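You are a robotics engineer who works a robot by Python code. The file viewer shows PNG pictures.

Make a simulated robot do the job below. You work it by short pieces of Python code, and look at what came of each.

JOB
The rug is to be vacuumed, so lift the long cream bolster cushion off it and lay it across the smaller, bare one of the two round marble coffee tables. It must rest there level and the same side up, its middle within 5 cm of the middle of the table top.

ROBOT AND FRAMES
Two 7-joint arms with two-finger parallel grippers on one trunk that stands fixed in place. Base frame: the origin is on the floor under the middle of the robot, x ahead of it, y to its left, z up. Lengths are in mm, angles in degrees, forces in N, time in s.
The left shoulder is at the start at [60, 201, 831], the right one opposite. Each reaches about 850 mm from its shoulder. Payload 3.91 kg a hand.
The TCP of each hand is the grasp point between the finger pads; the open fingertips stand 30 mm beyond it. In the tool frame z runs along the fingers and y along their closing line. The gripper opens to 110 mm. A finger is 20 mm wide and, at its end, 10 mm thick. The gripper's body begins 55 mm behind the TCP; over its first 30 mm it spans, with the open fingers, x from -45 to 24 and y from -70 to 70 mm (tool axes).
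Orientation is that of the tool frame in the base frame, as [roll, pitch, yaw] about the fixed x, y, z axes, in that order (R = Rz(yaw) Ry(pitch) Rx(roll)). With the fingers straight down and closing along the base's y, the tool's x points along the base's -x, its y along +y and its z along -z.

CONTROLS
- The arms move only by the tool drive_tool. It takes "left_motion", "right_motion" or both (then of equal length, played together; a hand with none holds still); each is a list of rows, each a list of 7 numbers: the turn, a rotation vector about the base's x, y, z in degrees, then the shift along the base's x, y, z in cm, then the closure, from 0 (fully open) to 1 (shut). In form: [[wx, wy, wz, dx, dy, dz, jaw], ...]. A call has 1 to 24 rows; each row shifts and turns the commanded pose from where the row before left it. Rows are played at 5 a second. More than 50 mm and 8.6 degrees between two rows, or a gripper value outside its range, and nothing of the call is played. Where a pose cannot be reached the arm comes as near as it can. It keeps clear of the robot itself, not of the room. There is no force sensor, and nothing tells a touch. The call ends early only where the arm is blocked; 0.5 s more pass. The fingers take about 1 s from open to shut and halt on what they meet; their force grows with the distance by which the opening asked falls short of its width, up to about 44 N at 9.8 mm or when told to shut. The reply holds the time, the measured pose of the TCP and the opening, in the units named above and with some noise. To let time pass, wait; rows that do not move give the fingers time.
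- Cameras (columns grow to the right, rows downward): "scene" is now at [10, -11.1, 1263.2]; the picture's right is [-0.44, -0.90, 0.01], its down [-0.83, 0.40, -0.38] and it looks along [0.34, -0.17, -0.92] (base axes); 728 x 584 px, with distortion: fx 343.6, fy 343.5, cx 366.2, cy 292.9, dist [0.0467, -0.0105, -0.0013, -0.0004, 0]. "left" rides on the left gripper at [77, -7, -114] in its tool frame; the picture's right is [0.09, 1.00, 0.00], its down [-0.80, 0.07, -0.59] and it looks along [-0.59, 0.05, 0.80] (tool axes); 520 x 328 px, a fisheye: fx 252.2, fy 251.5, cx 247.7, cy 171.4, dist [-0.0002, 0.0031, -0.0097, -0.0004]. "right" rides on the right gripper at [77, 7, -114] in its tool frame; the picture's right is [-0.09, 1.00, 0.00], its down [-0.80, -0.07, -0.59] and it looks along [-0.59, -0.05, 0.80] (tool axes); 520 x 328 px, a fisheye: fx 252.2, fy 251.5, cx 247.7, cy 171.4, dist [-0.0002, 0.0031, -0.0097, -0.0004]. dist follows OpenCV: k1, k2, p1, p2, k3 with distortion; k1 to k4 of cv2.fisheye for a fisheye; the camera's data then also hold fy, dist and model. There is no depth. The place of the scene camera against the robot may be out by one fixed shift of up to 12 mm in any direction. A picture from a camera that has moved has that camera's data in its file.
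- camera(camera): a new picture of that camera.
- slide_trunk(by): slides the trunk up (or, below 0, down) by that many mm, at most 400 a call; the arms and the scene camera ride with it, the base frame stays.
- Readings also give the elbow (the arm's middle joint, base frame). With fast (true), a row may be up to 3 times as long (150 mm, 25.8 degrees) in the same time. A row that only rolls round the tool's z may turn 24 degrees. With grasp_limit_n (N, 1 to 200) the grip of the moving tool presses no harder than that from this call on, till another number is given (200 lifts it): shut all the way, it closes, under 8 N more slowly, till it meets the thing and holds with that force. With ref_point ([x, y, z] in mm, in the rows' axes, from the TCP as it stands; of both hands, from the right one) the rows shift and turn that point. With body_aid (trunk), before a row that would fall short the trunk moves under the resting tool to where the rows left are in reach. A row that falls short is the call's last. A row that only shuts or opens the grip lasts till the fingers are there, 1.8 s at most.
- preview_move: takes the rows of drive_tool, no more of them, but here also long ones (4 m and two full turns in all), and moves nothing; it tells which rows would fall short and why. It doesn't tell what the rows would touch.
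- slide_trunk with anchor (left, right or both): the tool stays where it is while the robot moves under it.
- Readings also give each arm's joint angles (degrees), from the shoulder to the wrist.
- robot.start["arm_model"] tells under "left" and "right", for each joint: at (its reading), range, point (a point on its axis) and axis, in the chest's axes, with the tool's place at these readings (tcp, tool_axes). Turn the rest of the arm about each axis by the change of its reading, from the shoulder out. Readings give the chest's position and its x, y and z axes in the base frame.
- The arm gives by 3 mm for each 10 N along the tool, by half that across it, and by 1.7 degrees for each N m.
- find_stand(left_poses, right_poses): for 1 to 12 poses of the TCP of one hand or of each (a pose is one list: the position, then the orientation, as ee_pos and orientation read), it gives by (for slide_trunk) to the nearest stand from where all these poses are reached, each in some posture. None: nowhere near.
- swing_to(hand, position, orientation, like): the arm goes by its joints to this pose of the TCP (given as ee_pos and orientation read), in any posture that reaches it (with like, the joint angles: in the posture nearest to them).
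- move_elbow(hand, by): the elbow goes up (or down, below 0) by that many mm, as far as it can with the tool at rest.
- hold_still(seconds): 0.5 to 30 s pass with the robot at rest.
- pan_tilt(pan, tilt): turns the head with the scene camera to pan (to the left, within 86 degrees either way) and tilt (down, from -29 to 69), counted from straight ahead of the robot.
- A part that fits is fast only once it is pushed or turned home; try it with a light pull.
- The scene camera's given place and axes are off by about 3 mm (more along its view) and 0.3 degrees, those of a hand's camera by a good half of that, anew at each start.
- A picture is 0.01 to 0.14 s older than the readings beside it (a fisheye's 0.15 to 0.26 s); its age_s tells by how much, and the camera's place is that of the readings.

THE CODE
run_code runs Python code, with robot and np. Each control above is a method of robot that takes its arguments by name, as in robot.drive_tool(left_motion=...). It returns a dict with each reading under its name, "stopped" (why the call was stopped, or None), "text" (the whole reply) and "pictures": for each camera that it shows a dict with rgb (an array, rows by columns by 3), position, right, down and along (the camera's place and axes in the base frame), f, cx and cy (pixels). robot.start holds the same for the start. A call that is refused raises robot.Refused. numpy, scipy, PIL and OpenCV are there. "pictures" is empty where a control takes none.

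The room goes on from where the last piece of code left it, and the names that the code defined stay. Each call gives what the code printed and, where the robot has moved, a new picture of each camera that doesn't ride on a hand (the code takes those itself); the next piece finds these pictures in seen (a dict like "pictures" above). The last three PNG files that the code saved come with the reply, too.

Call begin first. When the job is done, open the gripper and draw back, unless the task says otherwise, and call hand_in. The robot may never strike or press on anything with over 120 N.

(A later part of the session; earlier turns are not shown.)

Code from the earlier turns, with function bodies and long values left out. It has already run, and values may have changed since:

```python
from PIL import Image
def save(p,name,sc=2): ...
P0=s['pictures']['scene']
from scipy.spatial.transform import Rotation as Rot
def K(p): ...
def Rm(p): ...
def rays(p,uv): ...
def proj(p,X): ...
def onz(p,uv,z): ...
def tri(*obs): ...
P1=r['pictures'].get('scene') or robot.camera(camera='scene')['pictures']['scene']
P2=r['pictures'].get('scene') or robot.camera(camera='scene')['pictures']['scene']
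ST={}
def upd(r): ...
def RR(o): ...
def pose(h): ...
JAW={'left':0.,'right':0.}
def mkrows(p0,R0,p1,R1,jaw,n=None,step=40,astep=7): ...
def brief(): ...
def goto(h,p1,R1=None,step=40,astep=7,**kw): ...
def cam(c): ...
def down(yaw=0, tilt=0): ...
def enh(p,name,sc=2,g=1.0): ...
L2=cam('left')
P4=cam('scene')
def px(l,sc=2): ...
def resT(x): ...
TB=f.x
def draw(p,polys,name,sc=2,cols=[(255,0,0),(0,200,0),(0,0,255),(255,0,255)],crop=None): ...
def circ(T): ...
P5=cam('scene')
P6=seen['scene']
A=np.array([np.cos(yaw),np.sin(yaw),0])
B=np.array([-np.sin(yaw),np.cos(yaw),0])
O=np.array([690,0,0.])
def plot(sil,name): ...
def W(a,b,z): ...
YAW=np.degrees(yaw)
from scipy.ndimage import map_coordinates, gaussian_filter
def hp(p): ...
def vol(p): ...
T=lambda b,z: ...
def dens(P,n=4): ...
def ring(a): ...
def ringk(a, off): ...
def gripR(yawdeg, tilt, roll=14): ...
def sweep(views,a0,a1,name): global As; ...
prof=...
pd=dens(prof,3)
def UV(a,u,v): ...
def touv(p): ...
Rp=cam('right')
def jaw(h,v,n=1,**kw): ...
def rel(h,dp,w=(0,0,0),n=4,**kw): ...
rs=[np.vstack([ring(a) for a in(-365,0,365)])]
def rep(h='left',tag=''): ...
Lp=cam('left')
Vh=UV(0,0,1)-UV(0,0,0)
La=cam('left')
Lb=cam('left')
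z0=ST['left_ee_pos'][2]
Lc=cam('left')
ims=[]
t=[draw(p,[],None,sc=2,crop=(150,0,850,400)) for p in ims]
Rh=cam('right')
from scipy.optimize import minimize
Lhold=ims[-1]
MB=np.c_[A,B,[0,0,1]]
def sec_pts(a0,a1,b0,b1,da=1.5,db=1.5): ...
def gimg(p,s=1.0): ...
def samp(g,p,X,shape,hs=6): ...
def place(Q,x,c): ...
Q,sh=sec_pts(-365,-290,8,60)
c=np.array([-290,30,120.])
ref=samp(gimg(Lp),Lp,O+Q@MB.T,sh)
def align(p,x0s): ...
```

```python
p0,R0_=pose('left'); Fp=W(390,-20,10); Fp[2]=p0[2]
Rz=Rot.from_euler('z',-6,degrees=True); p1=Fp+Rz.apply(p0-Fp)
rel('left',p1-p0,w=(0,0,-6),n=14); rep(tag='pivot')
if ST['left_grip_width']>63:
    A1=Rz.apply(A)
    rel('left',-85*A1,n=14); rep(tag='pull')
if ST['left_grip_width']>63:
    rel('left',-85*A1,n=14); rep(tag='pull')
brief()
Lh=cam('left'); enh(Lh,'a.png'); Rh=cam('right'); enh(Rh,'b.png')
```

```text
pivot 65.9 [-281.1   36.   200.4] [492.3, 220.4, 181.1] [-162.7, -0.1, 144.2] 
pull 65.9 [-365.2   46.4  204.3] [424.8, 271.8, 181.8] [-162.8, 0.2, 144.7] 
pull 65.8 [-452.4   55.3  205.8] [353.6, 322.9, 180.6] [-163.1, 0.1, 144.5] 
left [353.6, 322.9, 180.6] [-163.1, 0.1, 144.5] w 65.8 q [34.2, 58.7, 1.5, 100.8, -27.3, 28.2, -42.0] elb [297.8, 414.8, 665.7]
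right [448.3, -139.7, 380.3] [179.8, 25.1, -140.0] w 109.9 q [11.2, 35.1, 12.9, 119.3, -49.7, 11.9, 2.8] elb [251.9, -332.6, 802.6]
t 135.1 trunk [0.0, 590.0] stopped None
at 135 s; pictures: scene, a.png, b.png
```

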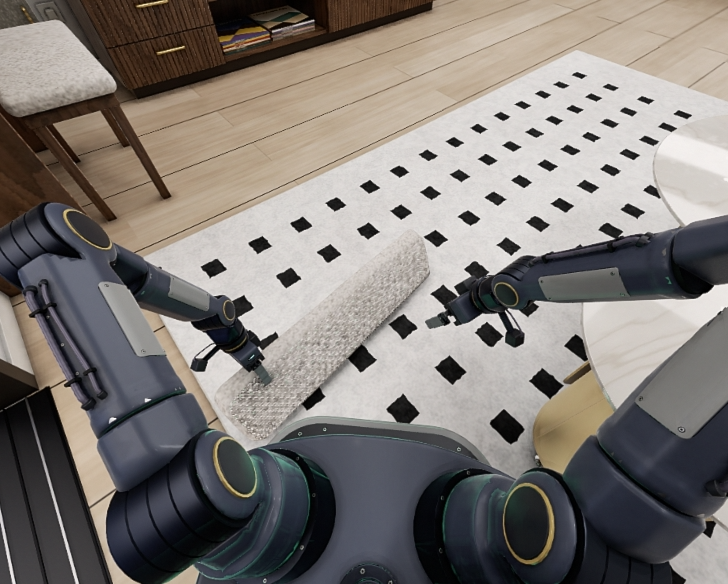

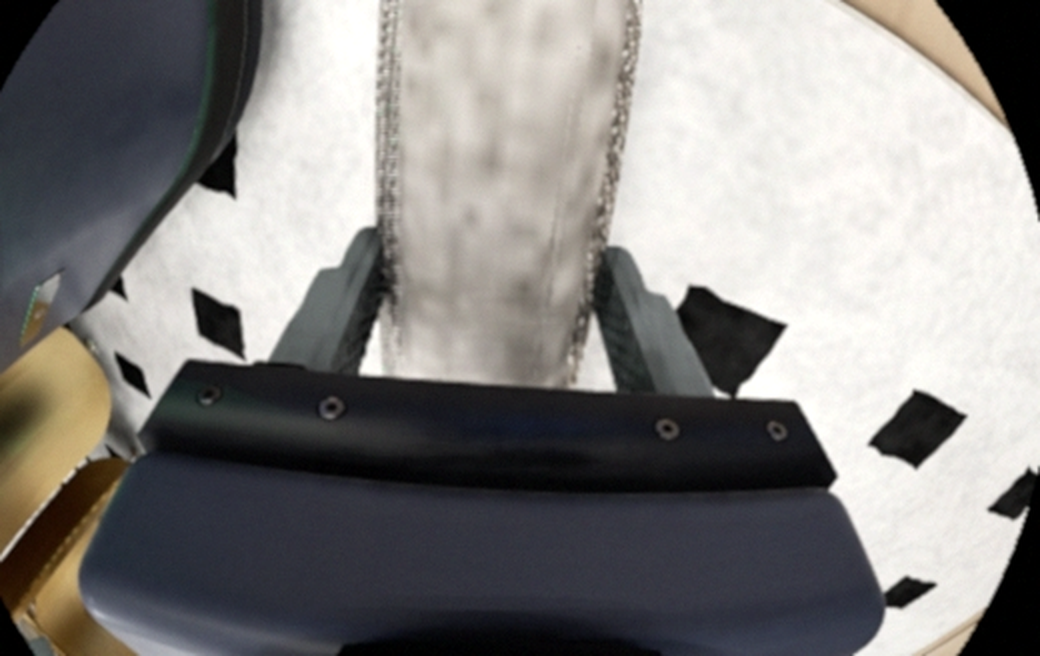

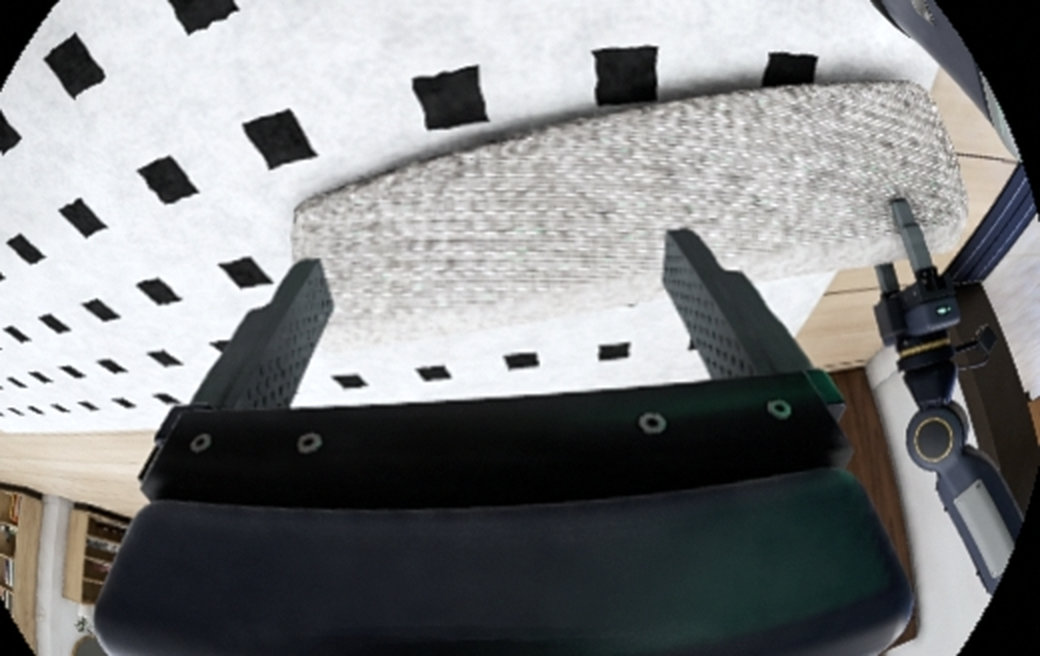

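```python
rel('left',[25,20,-8],w=(0,0,-8),n=14); rep(tag='turn')
Lh=cam('left'); enh(Lh,'a.png')
```

```text
turn 65.0 [-438.5   87.1  206.9] [380.9, 342.7, 172.4] [-163.6, -0.5, 138.3]
at 138 s; pictures: scene, a.png
```

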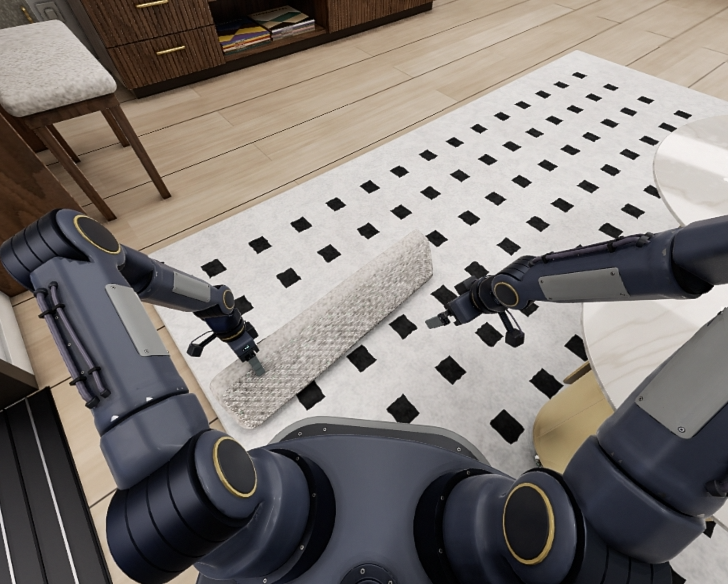

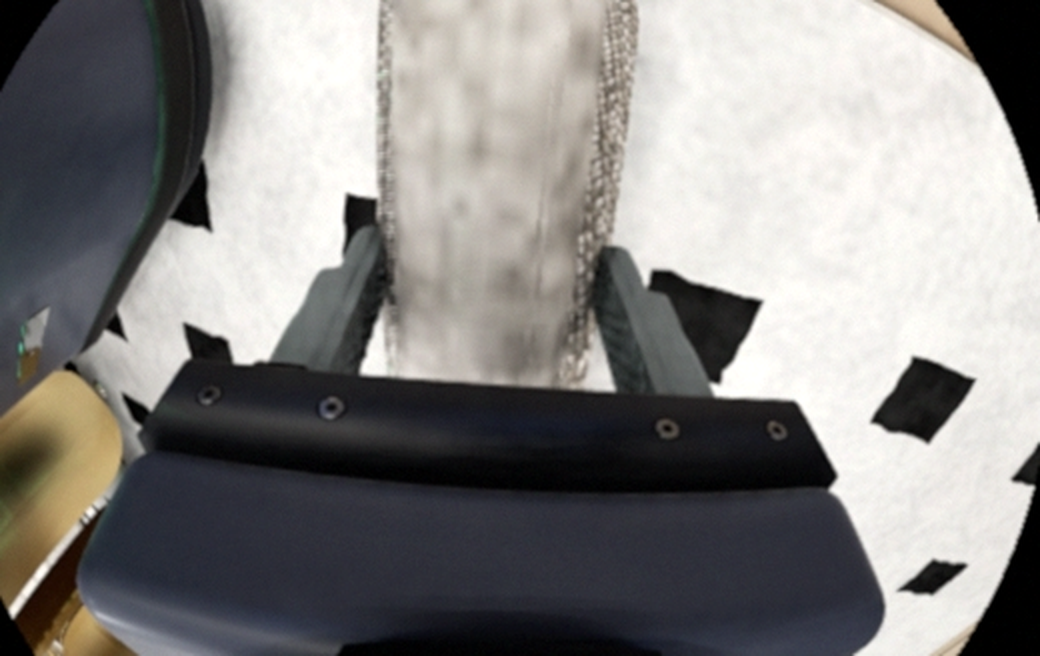

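```python
rel('left',[0,0,0],w=(0,0,3),n=4); rep(tag='relax')
ims=[cam('left')]
for F in (36,29,23,18):
    jaw('left',1.0,2,grasp_limit_n=F); upd(robot.hold_still(seconds=1.0)); rep(tag=str(F)); ims.append(cam('left'))
t=[draw(p,[],None,sc=2,crop=(350,0,650,400)) for p in ims]
Image.fromarray(np.hstack(t)).save('a.png')
Rh=cam('right'); enh(Rh,'b.png')
```

```text
relax 64.9 [-438.1   85.8  208.2] [380.8, 341.7, 174.0] [-162.8, -0.3, 138.9] 
36 64.9 [-439.    86.3  207. ] [380.1, 342.3, 172.7] [-163.1, -0.2, 139.0] 
29 65.8 [-439.    86.3  206.9] [380.1, 342.3, 172.6] [-162.9, -0.2, 139.0] 
23 66.2 [-439.    86.5  206.8] [380.2, 342.4, 172.5] [-162.8, -0.3, 139.0] 
18 66.6 [-438.5   85.6  207.4] [380.3, 341.5, 173.3] [-163.0, -0.1, 139.0]
at 146 s; pictures: scene, a.png, b.png
```

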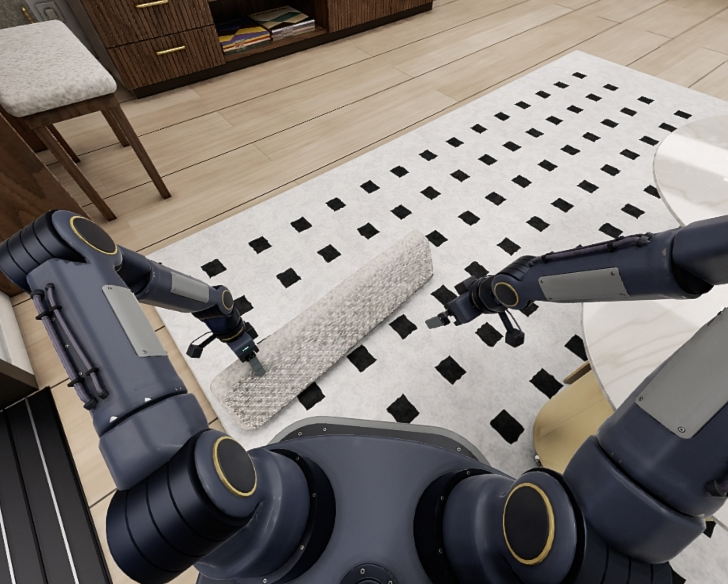

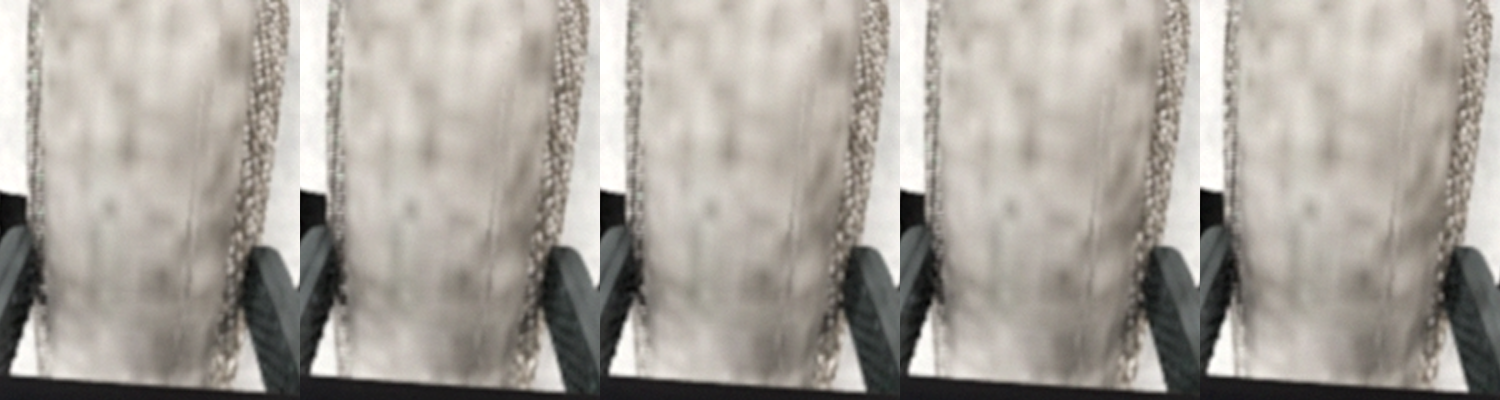

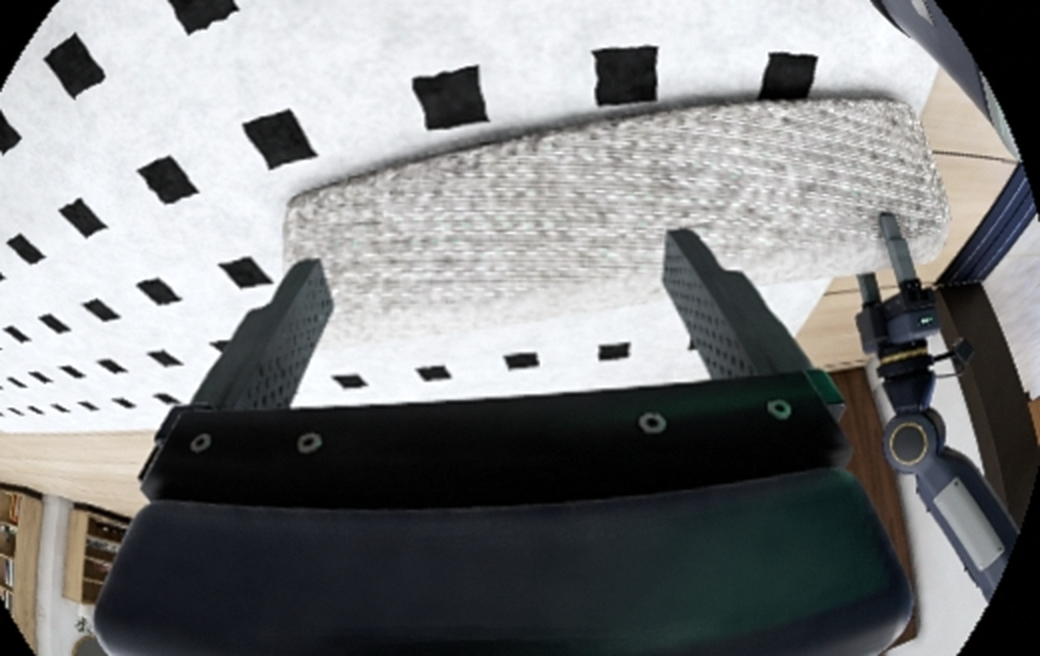

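```python
ims=[]
for i in range(2):
    rel('left',[0,0,10],n=6); rep(tag='18N lift'); ims.append(cam('left'))
upd(robot.hold_still(seconds=3.0)); rep(tag='18N hold'); ims.append(cam('left'))
t=[draw(p,[],None,sc=2,crop=(350,0,650,400)) for p in ims]
Image.fromarray(np.hstack(t)).save('a.png')
Rh=cam('right'); enh(Rh,'b.png')
```

```text
18N lift 66.9 [-437.5   82.3  214.9] [380.7, 340.2, 181.4] [-163.1, 0.1, 139.3] 
18N lift 66.9 [-438.9   79.8  225.7] [379.8, 341.6, 192.5] [-163.1, 0.0, 139.4] 
18N hold 66.9 [-439.    79.9  225.6] [379.8, 341.7, 192.4] [-163.1, 0.1, 139.4]
at 152 s; pictures: scene, a.png, b.png
```

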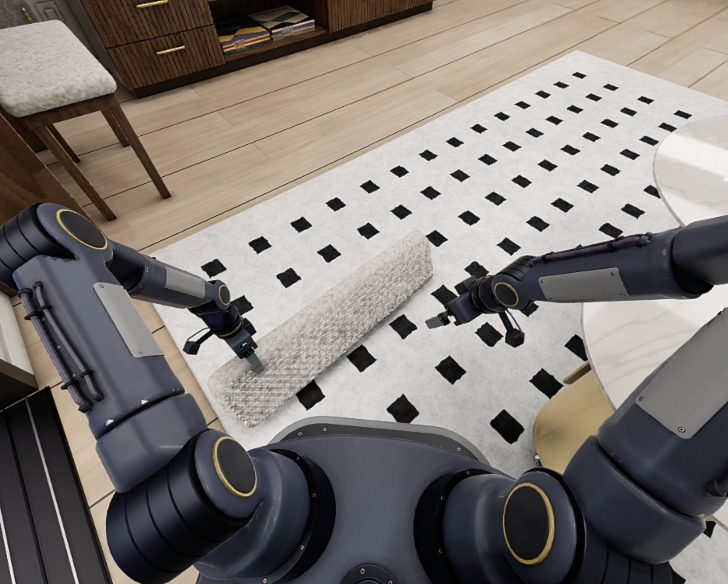

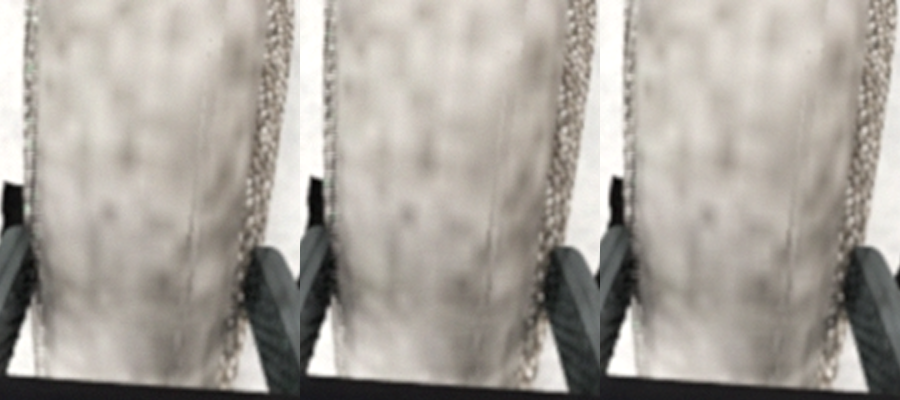

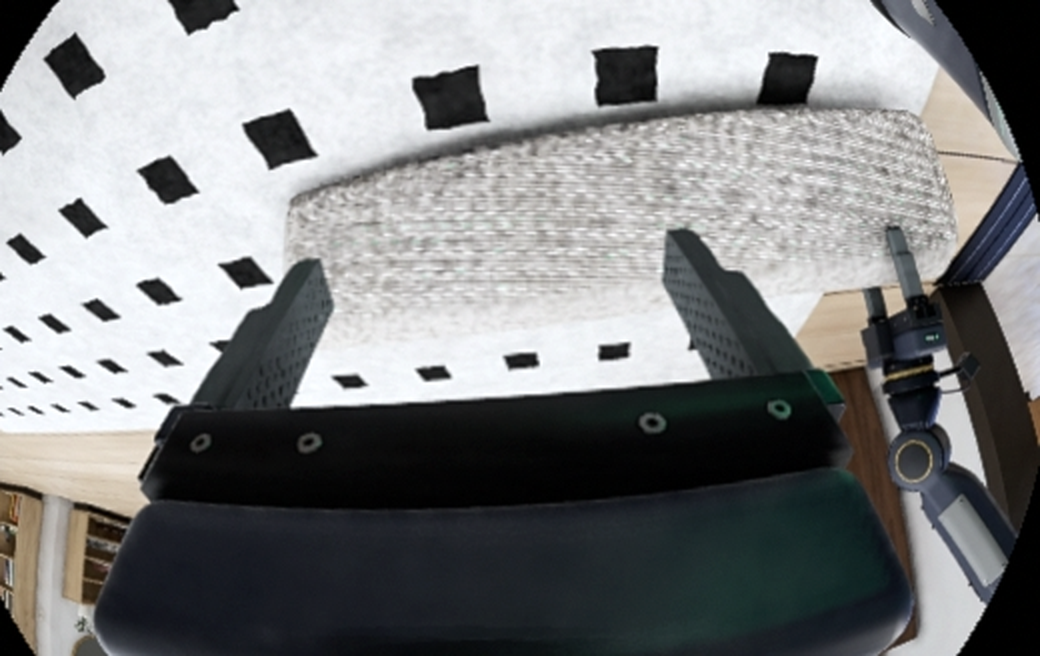

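```python
jaw('left',1.0,2,grasp_limit_n=200)
yw=np.radians(-40.5); A1=np.array([np.cos(yw),np.sin(yw),0]); B1=np.array([-np.sin(yw),np.cos(yw),0])
rel('left',[0,0,-15],w=-7*A1,n=8); rep(tag='right')
rel('left',[0,0,-15],n=6); rep(tag='down')
rel('left',[0,0,-9],n=4); rep(tag='down')
Ld=cam('left')
jaw('left',0.0,2); upd(robot.hold_still(seconds=0.5)); rep(tag='open'); Le=cam('left')
p,R_=pose('left'); rel('left',-90*R_.as_matrix()[:,2],n=6); upd(robot.hold_still(seconds=0.5))
Lf=cam('left'); Rf=cam('right'); Pf=cam('scene')
t=[draw(p,[],None,sc=2,crop=(250,0,750,400)) for p in (Ld,Le,Lf)]
Image.fromarray(np.hstack(t)).save('a.png'); enh(Rf,'b.png'); save(Pf,'c.png'); brief()
```

```text
right 64.4 [-439.2   84.8  211.8] [379.9, 342.4, 177.7] [-156.5, -0.5, 140.6] 
down 64.3 [-437.1   89.3  197.9] [381.9, 341.5, 163.1] [-156.0, -0.3, 139.9] 
down 64.3 [-438.8   92.9  190.4] [381.0, 343.5, 154.9] [-156.0, -0.1, 139.6] 
open 109.6 [-438.4   92.7  189.8] [381.2, 342.9, 154.4] [-155.9, 0.1, 139.3] 
left [403.7, 369.8, 236.3] [-155.9, 0.1, 139.3] w 109.6 q [38.8, 56.4, 9.4, 84.4, -22.3, 54.5, -55.0] elb [278.5, 431.1, 669.2]
right [448.3, -139.7, 380.3] [179.6, 25.1, -140.0] w 109.9 q [11.2, 35.2, 12.9, 119.3, -49.7, 11.9, 2.7] elb [251.9, -332.6, 802.6]
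t 161.3 trunk [0.0, 590.0] stopped None
at 161 s; pictures: scene, a.png, b.png, c.png
```

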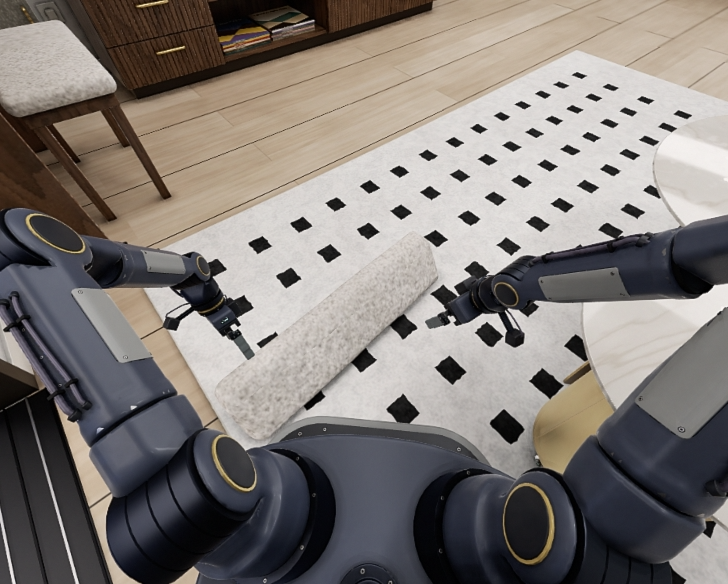

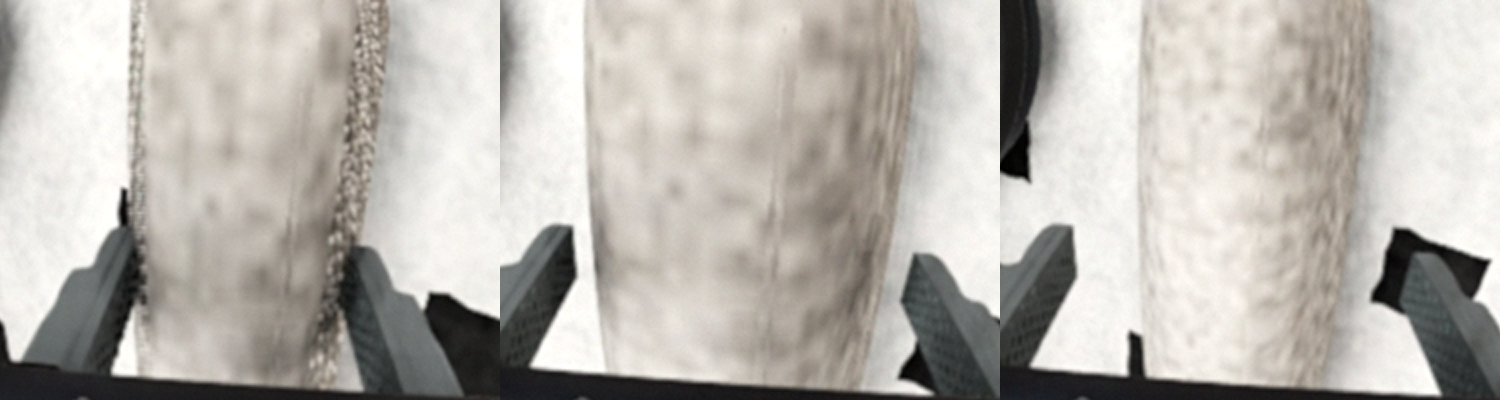

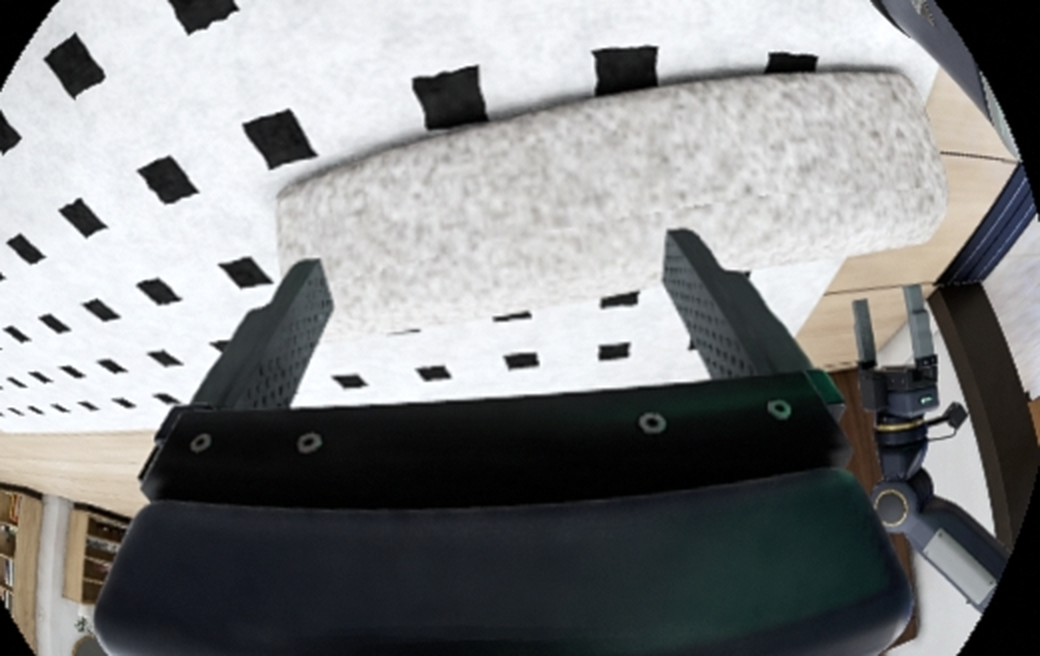

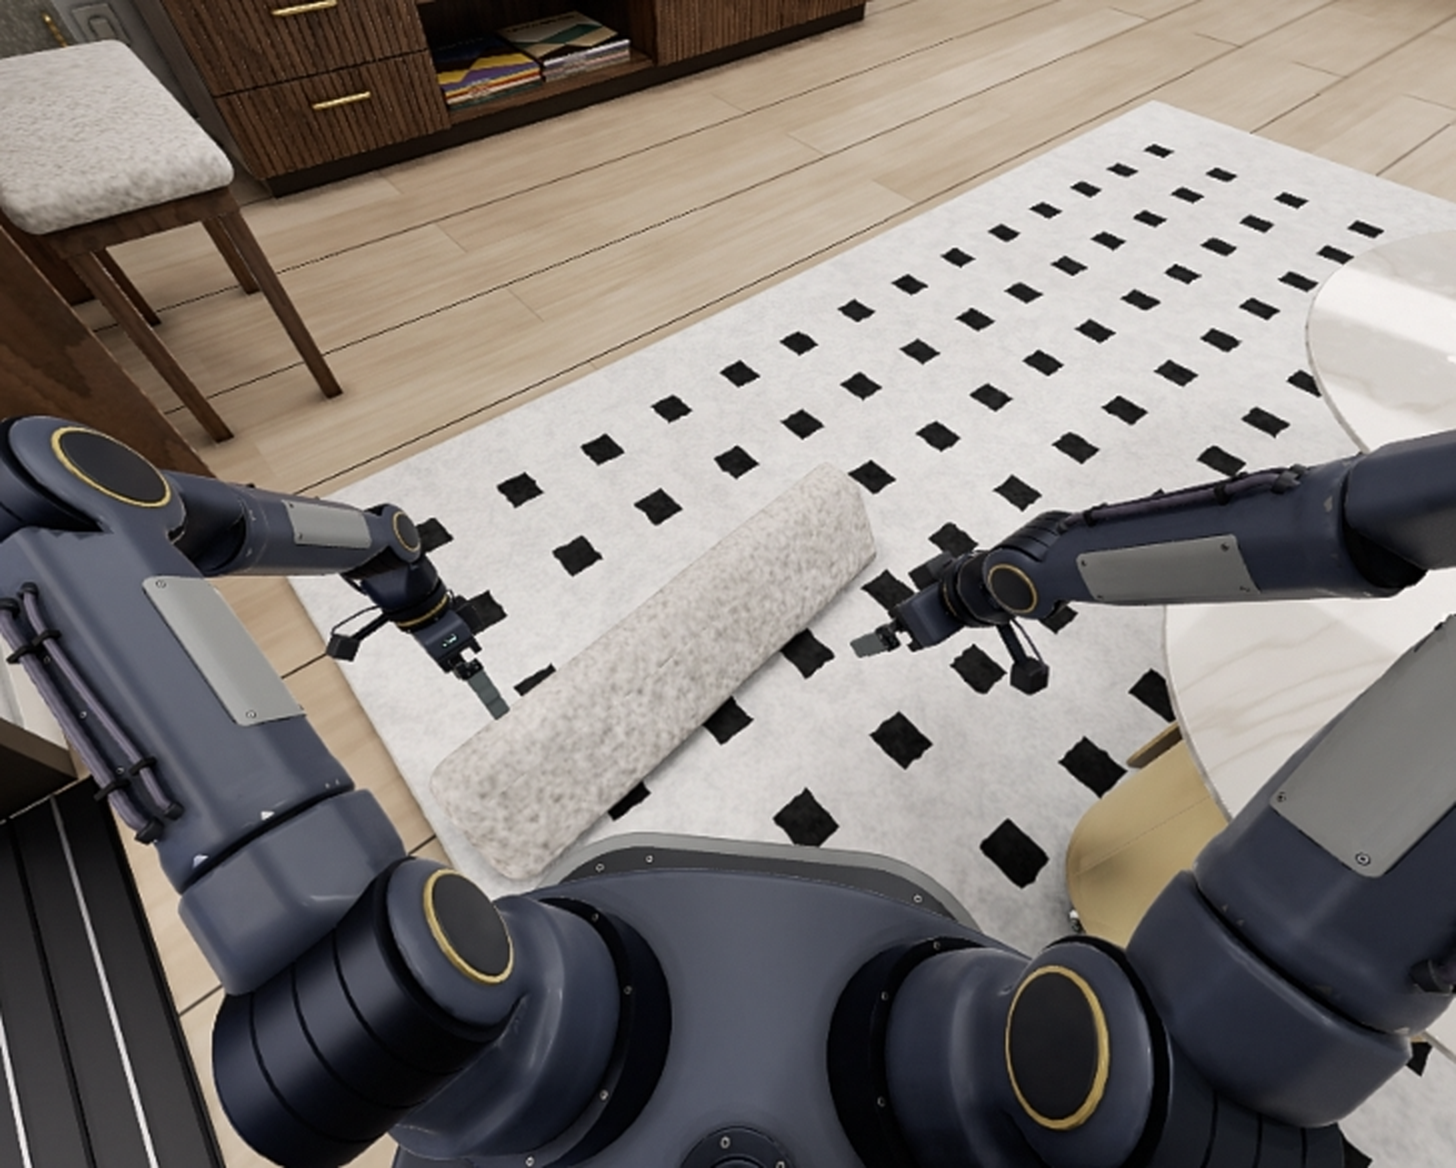

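```python
def surf(a0,a1,i0,i1,d=3.):
    P=prof[i0:i1+1]; s=np.r_[0,np.cumsum(np.linalg.norm(np.diff(P,axis=0),axis=1))]; ss=np.arange(0,s[-1],d)
    bb=np.interp(ss,s,P[:,0]); zz=np.interp(ss,s,P[:,1]); aa=np.arange(a0,a1,d)
    return np.array([(a,b,z) for a in aa for b,z in zip(bb,zz)]),(len(aa),len(ss))
def cw(Q,C):
    # C=(x,y,yaw[,dz,roll,pitch]) pose of the cushion frame
    C=list(C)+[0]*(6-len(C)); c0=np.array([0,7,75.])
    R=Rot.from_euler('xyz',[C[4],C[5],0],degrees=True); Q=R.apply(np.array(Q,float).reshape(-1,3)-c0)+c0
    return Rot.from_euler('z',C[2],degrees=True).apply(Q)+[C[0],C[1],C[3]]
C0=(690,0,YAW)
def samp2(g,p,X,shape,s0,s1):
    uv=proj(p,X); v=map_coordinates(g,[uv[:,1],uv[:,0]],order=1,mode='nearest').reshape(shape)
    v=gaussian_filter(v,s0)-gaussian_filter(v,s1); v=np.clip(v,-8,8); return v/np.linalg.norm(v)
def locate(pref,Cref,pnew,Cinit,rng=(-340,340,9,15),search=40,dof=3):
    Q,sh=surf(*rng); g0=gimg(pref,.5); g1=gimg(pnew,.5)
    ref=samp2(g0,pref,cw(Q,Cref),sh,1.2,6)
    f=lambda C:-(samp2(g1,pnew,cw(Q,C),sh,1.2,6)*ref).sum()
    y=np.radians(Cinit[2]); a_=np.array([np.cos(y),np.sin(y)]); b_=np.array([-a_[1],a_[0]]); c=[]
    for da in np.arange(-search,search+1,5):
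        for db in (-15,-10,-5,0,5,10,15):
            for dy in (-1.5,0,1.5):
                C=np.array(list(Cinit),float); C[:2]+=da*a_+db*b_; C[2]+=dy; c.append((f(C),C))
    c.sort(key=lambda t:t[0]); out=[]
    for _,C in c[:4]:
        n=dof; rest=list(C[n:]); x0=(list(C)+[0]*6)[:n]
        r=minimize(lambda x:f(list(x)+rest),x0,method='Powell',options=dict(xtol=.02,ftol=1e-4,direc=np.diag([2,2,.4,2,1,.4][:n]))); out.append((round(float(-r.fun),2),np.r_[r.x,rest]))
    out.sort(key=lambda t:-t[0]); return out[0]
ini=np.array([381,343])+290*A1[:2]-38*B1[:2]
print(ini)
print(locate(P6,C0,Pf,(*ini,-40.5)))
print(locate(Rp,C0,Rf,(*ini,-40.5),rng=(-250,100,11,15)))
```

```text
[576.8 125.8]
(0.98, array([575.2, 127.7, -38.4]))
(0.76, array([573.2, 125.6, -38.4]))
at 161 s; pictures: none, as the robot has not moved
```

```python
C1=(574.2,126.7,-38.4)
def gpos(C,a,u,v,roll=24):
    r_=np.radians(roll); return cw([[a,u*np.cos(r_)+v*np.sin(r_),-u*np.sin(r_)+v*np.cos(r_)]],C)[0]
def inC(C,p,roll=24):
    q=Rot.from_euler('z',-C[2],degrees=True).apply(np.array(p)-[C[0],C[1],0]); r_=np.radians(roll)
    return np.array([q[0],q[1]*np.cos(r_)-q[2]*np.sin(r_),q[1]*np.sin(r_)+q[2]*np.cos(r_)])
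CC=C1
def rep(h='left',tag=''): print(tag,h,ST[h+'_grip_width'],inC(CC,ST[h+'_ee_pos']),ST[h+'_ee_pos'],ST[h+'_orientation'],ST['stopped'] or '')
G1=gripR(C1[2],0,24)
print(robot.preview_move(left_motion=mkrows(*pose('left'),gpos(C1,0,-20.5,225),G1,0,n=4)+mkrows(gpos(C1,0,-20.5,225),G1,gpos(C1,0,-20.5,138),G1,0,n=4))['text'])
goto('left',gpos(C1,0,-20.5,220),G1,step=30); goto('left',gpos(C1,0,-20.5,170),G1,step=15); rep()
goto('left',gpos(C1,0,-20.5,138),G1,step=8); upd(robot.hold_still(seconds=0.5)); rep(); brief()
def ringC(C,a): return cw([(a,b,z) for b,z in pd],C)
La=cam('left'); draw(La,[ringC(C1,a) for a in(0,100)],'a.png')
```

```text
every row is in reach
 left 109.6 [  0.2 -22.3 167.8] [604.1, 164.1, 162.4] [-156.2, -0.5, 141.6] 
 left 109.7 [ -1.4 -20.8 138.5] [596.3, 156.8, 135.0] [-155.7, 0.0, 141.6] 
left [596.3, 156.8, 135.0] [-155.7, 0.0, 141.6] w 109.7 q [11.5, 101.4, 11.6, 19.1, -16.4, 75.2, -41.4] elb [387.9, 239.9, 472.6]
right [448.3, -139.7, 380.3] [179.6, 25.1, -140.0] w 109.9 q [11.1, 35.1, 12.8, 119.4, -49.7, 11.9, 2.8] elb [251.3, -330.1, 803.1]
t 167.1 trunk [0.0, 590.0] stopped None
at 167 s; pictures: scene, a.png
```

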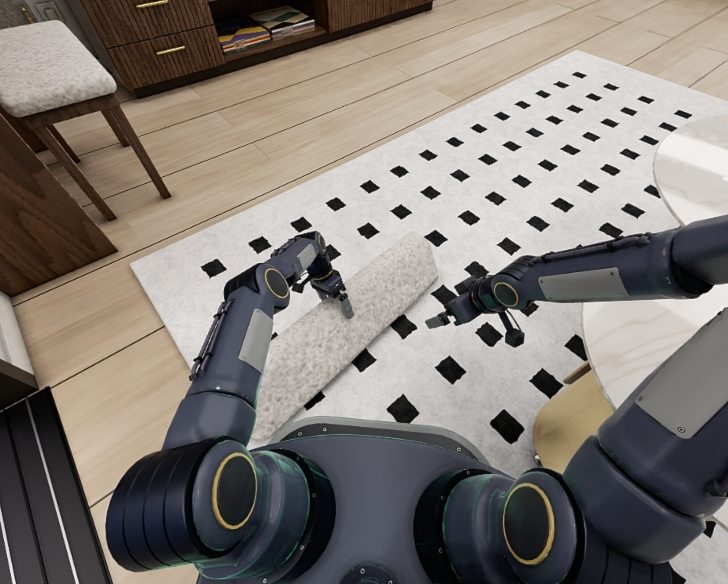

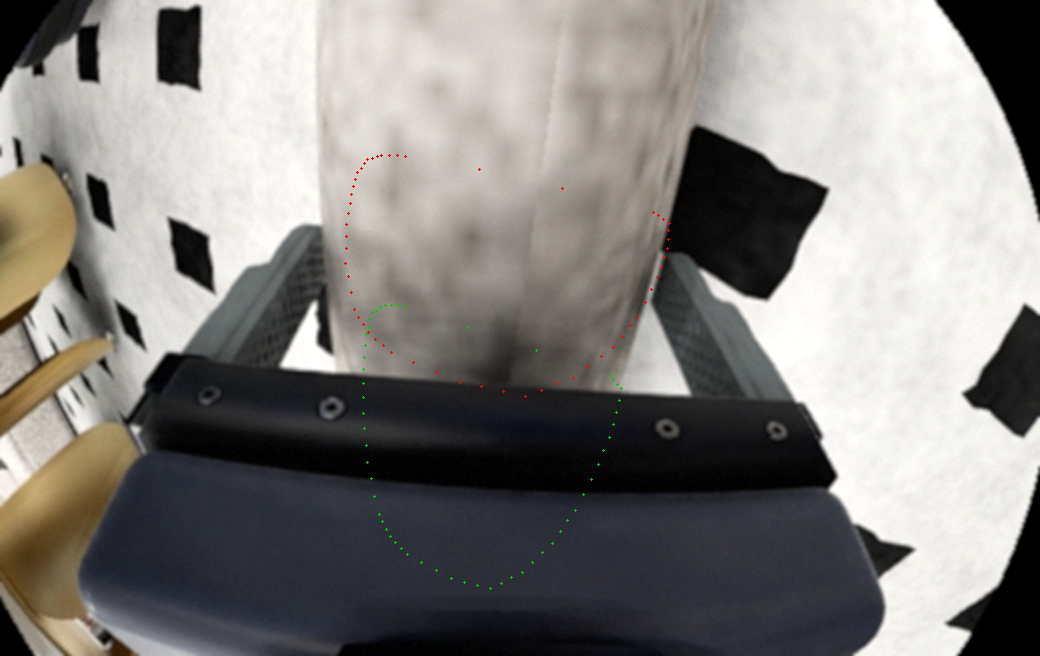

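```python
Uh=gpos(C1,0,1,0)-gpos(C1,0,0,0); Vh=gpos(C1,0,0,1)-gpos(C1,0,0,0)
rel('left',-2*Uh,n=1)
jaw('left',1.0,2,grasp_limit_n=20); rep(tag='20N')
jaw('left',1.0,2,grasp_limit_n=200); rep(tag='44N')
ims=[cam('left')]
for i in range(4):
    rel('left',[0,0,10],n=5); rep(tag='lift'); ims.append(cam('left'))
    if ST['left_grip_width']<58: break
t=[draw(p,[],None,sc=2,crop=(350,0,650,400)) for p in ims]
Image.fromarray(np.hstack(t)).save('a.png')
Rh=cam('right'); draw(Rh,[ringC(C1,a) for a in(-365,0,365)],'b.png')
```

```text
20N left 96.6 [ -1.6 -20.8 140.5] [596.6, 157.6, 136.8] [-155.9, 0.4, 141.6] 
44N left 80.6 [ -0.6 -19.9 141.9] [598.3, 158.1, 137.7] [-155.8, 0.5, 141.5] 
lift left 76.9 [ -2.3 -25.9 147.6] [595.0, 156.6, 145.4] [-155.2, 0.5, 141.2] 
lift left 76.3 [  0.3 -27.8 156.5] [598.2, 156.5, 154.3] [-156.2, 0.1, 141.3] 
lift left 76.3 [ -0.8 -35.1 165.5] [595.5, 154.8, 165.5] [-155.9, 0.3, 141.3] 
lift left 76.3 [ -0.1 -38.8 175.1] [596.3, 154.8, 175.8] [-155.9, 0.3, 141.2]
at 176 s; pictures: scene, a.png, b.png
```

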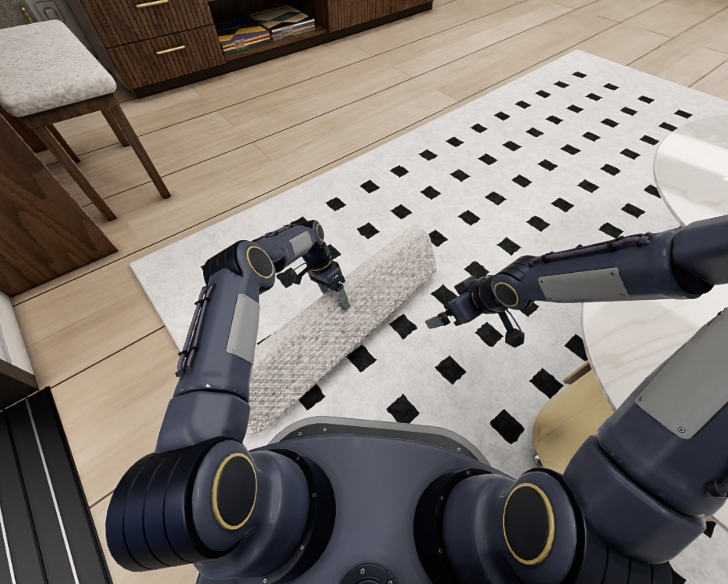

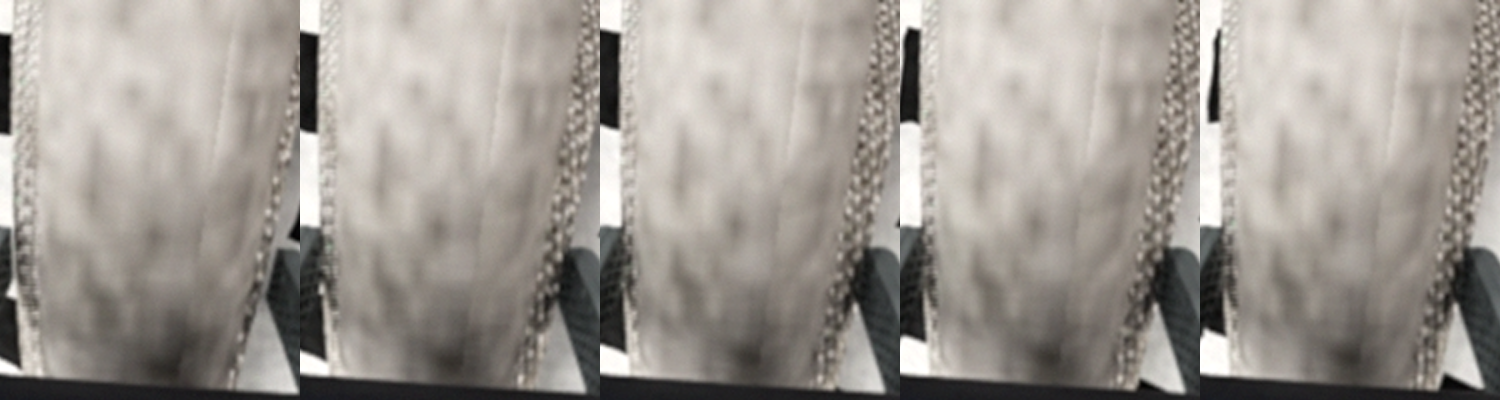

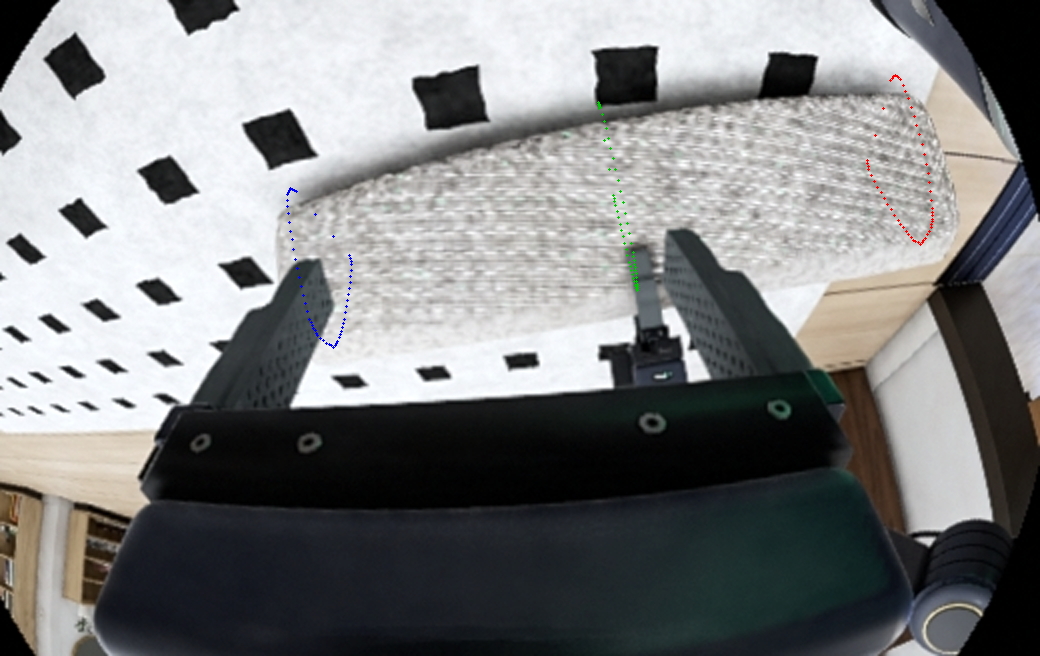

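```python
print('leg',onz(Pf,px([(1068,860),(1075,920),(1100,800),(1130,762),(1080,830)]),10))
print('leg L2',onz(L2,px([(115,320),(100,270),(60,250),(80,380),(115,415)]),10))
print('leg hi',tri((Pf,px([(1068,860)])[0]),(P5,px([(1060,880)])[0])))
print('book corner',tri((P1,px([(1302,465)])[0]),(P0,px([(997,120)])[0]),(P2,px([(575,400)])[0])))
for z in (430,460,490): print(z,onz(P4,px([(640,415),(720,345),(642,378),(840,380),(800,462)]),z))
print('sofa',onz(P4,px([(1345,1045),(1015,590),(855,372)]),10))
upd(robot.hold_still(seconds=2)); rep()
draw(Pf,[cw([(a,b,10) for a in np.arange(-410,411,10) for b in(-90,75)],(440,45,-73)),circ(TB),circ([TB[0],TB[1],10,TB[3]])],'a.png')
```

```text
leg [[ 328.  -431.4   10. ]
 [ 252.6 -425.1   10. ]
 [ 417.3 -494.    10. ]
 [ 480.4 -551.2   10. ]
 [ 371.  -456.4   10. ]]
leg L2 [[ 308.6 -430.5   10. ]
 [ 231.2 -405.4   10. ]
 [ 155.2 -468.8   10. ]
 [ 346.1 -592.1   10. ]
 [ 432.5 -561.7   10. ]]
leg hi (array([ 137.3, -139.4,  658.3]), [3.7924034381887486, 3.560599293354458])
book corner (array([ 879. , -936.5,  468.2]), [2.328239960089879, 0.5640108864306885, 2.0308014630969713])
430 [[  692.1  -964.2   430. ]
 [  670.2 -1256.1   430. ]
 [  755.9 -1071.1   430. ]
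 [  385.1 -1258.6   430. ]
 [  351.8  -985.5   430. ]]
460 [[  667.6  -932.3   460. ]
 [  646.5 -1213.9   460. ]
 [  729.2 -1035.4   460. ]
 [  371.4 -1216.3   460. ]
 [  339.2  -952.8   460. ]]
490 [[  643.1  -900.3   490. ]
 [  622.7 -1171.7   490. ]
 [  702.4  -999.7   490. ]
 [  357.7 -1174.    490. ]
 [  326.7  -920.1   490. ]]
sofa [[ -752.   -608.1    10. ]
 [ -109.3 -1263.2    10. ]
 [  551.3 -1911.3    10. ]]
 left 76.3 [ -0.1 -39.  174.6] [596.1, 154.5, 175.4] [-155.9, 0.3, 141.2]
at 178 s; pictures: scene, a.png
```

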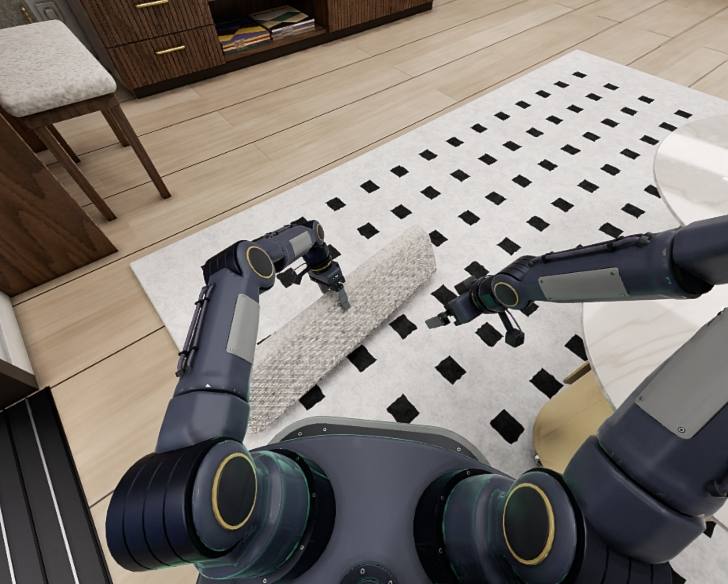

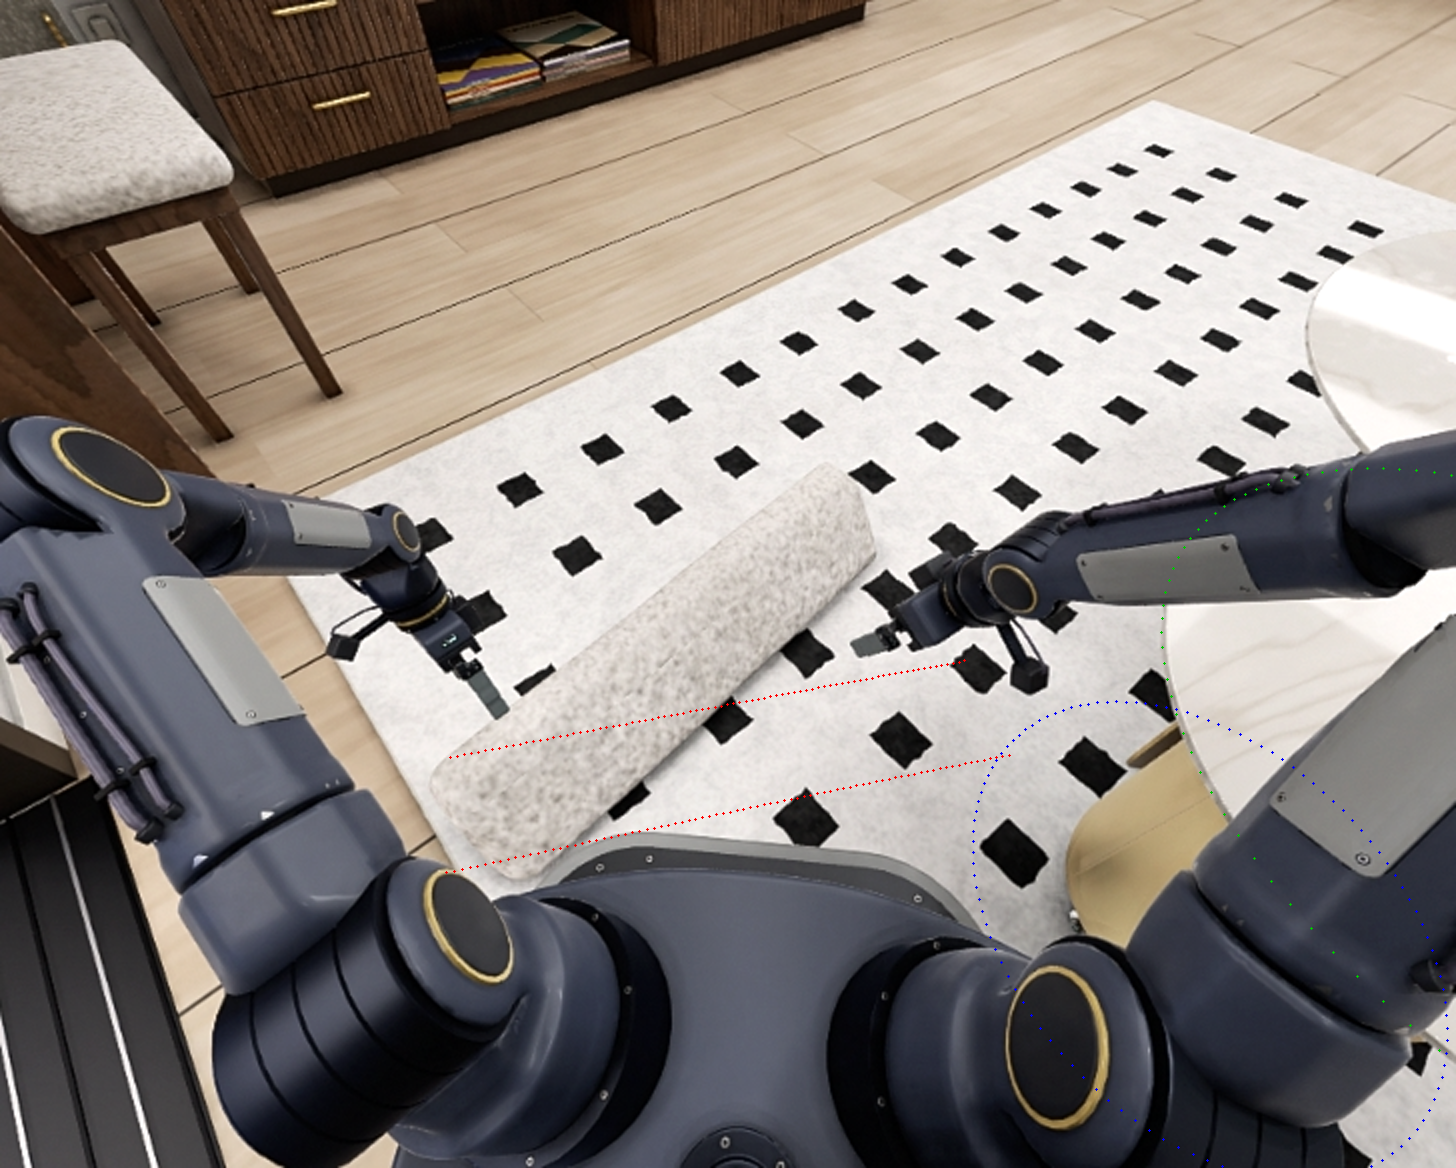

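```python
C2=(440,45,-73)
for roll in (24,29):
    Gr=gripR(C2[2],0,roll); pg=gpos(C2,0,-20.5 if roll==24 else -29,138,roll)
    print(roll,pg,robot.preview_move(right_motion=mkrows(*pose('right'),pg+[40,10,100],Gr,0,n=8)+mkrows(pg+[40,10,100],Gr,pg,Gr,0,n=4))['text'])
goto('right',[430,-170,470],down(10,10))
def smooth(n):
    s=np.linspace(0,1,n+1); s=s-np.sin(2*np.pi*s)/(2*np.pi)*0.8; return np.diff(s)
def srel(h,dp,w=(0,0,0),n=24,**kw):
    rows=[list(map(float,np.r_[np.array(w)*k,np.array(dp)*k/10,JAW[h]])) for k in smooth(n)]
    return upd(robot.drive_tool(**{h+'_motion':rows},**kw))
p0,R0_=pose('left'); dy=C2[2]-C1[2]
p1=Rot.from_euler('z',dy,degrees=True).apply(p0-[C1[0],C1[1],0])+[C2[0],C2[1],0]
print(robot.preview_move(left_motion=[list(map(float,np.r_[0,0,dy/6,(p1-p0)/60,1]))]*6)['text'])
srel('left',(p1-p0)/2,(0,0,dy/2)); rep()
if ST['left_grip_width']>72:
    srel('left',(p1-p0)/2,(0,0,dy/2)); CC=C2; rep()
brief(); Lh=cam('left'); enh(Lh,'a.png')
```

```text
24 [475.8  55.9 134.4] every row is in reach
29 [479.7  57.1 134.8] every row is in reach
every row is in reach
 left 76.3 [ -17.8 -107.8  145. ] [535.7, 106.8, 176.3] [-155.6, -0.1, 124.4] 
 left 76.3 [ -2.1 -37.9 175. ] [474.3, 57.7, 175.3] [-155.7, 0.1, 107.0] 
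left [474.3, 57.7, 175.3] [-155.7, 0.1, 107.0] w 76.3 q [1.3, 84.9, 11.9, 64.1, -26.6, 59.8, -46.8] elb [396.7, 218.1, 576.3]
right [429.0, -171.6, 468.7] [-179.7, 10.0, -169.7] w 109.9 q [0.2, 21.7, 10.5, 113.4, -34.1, 43.8, 22.2] elb [184.0, -307.7, 846.2]
t 190.1 trunk [0.0, 590.0] stopped None
at 190 s; pictures: scene, a.png
```

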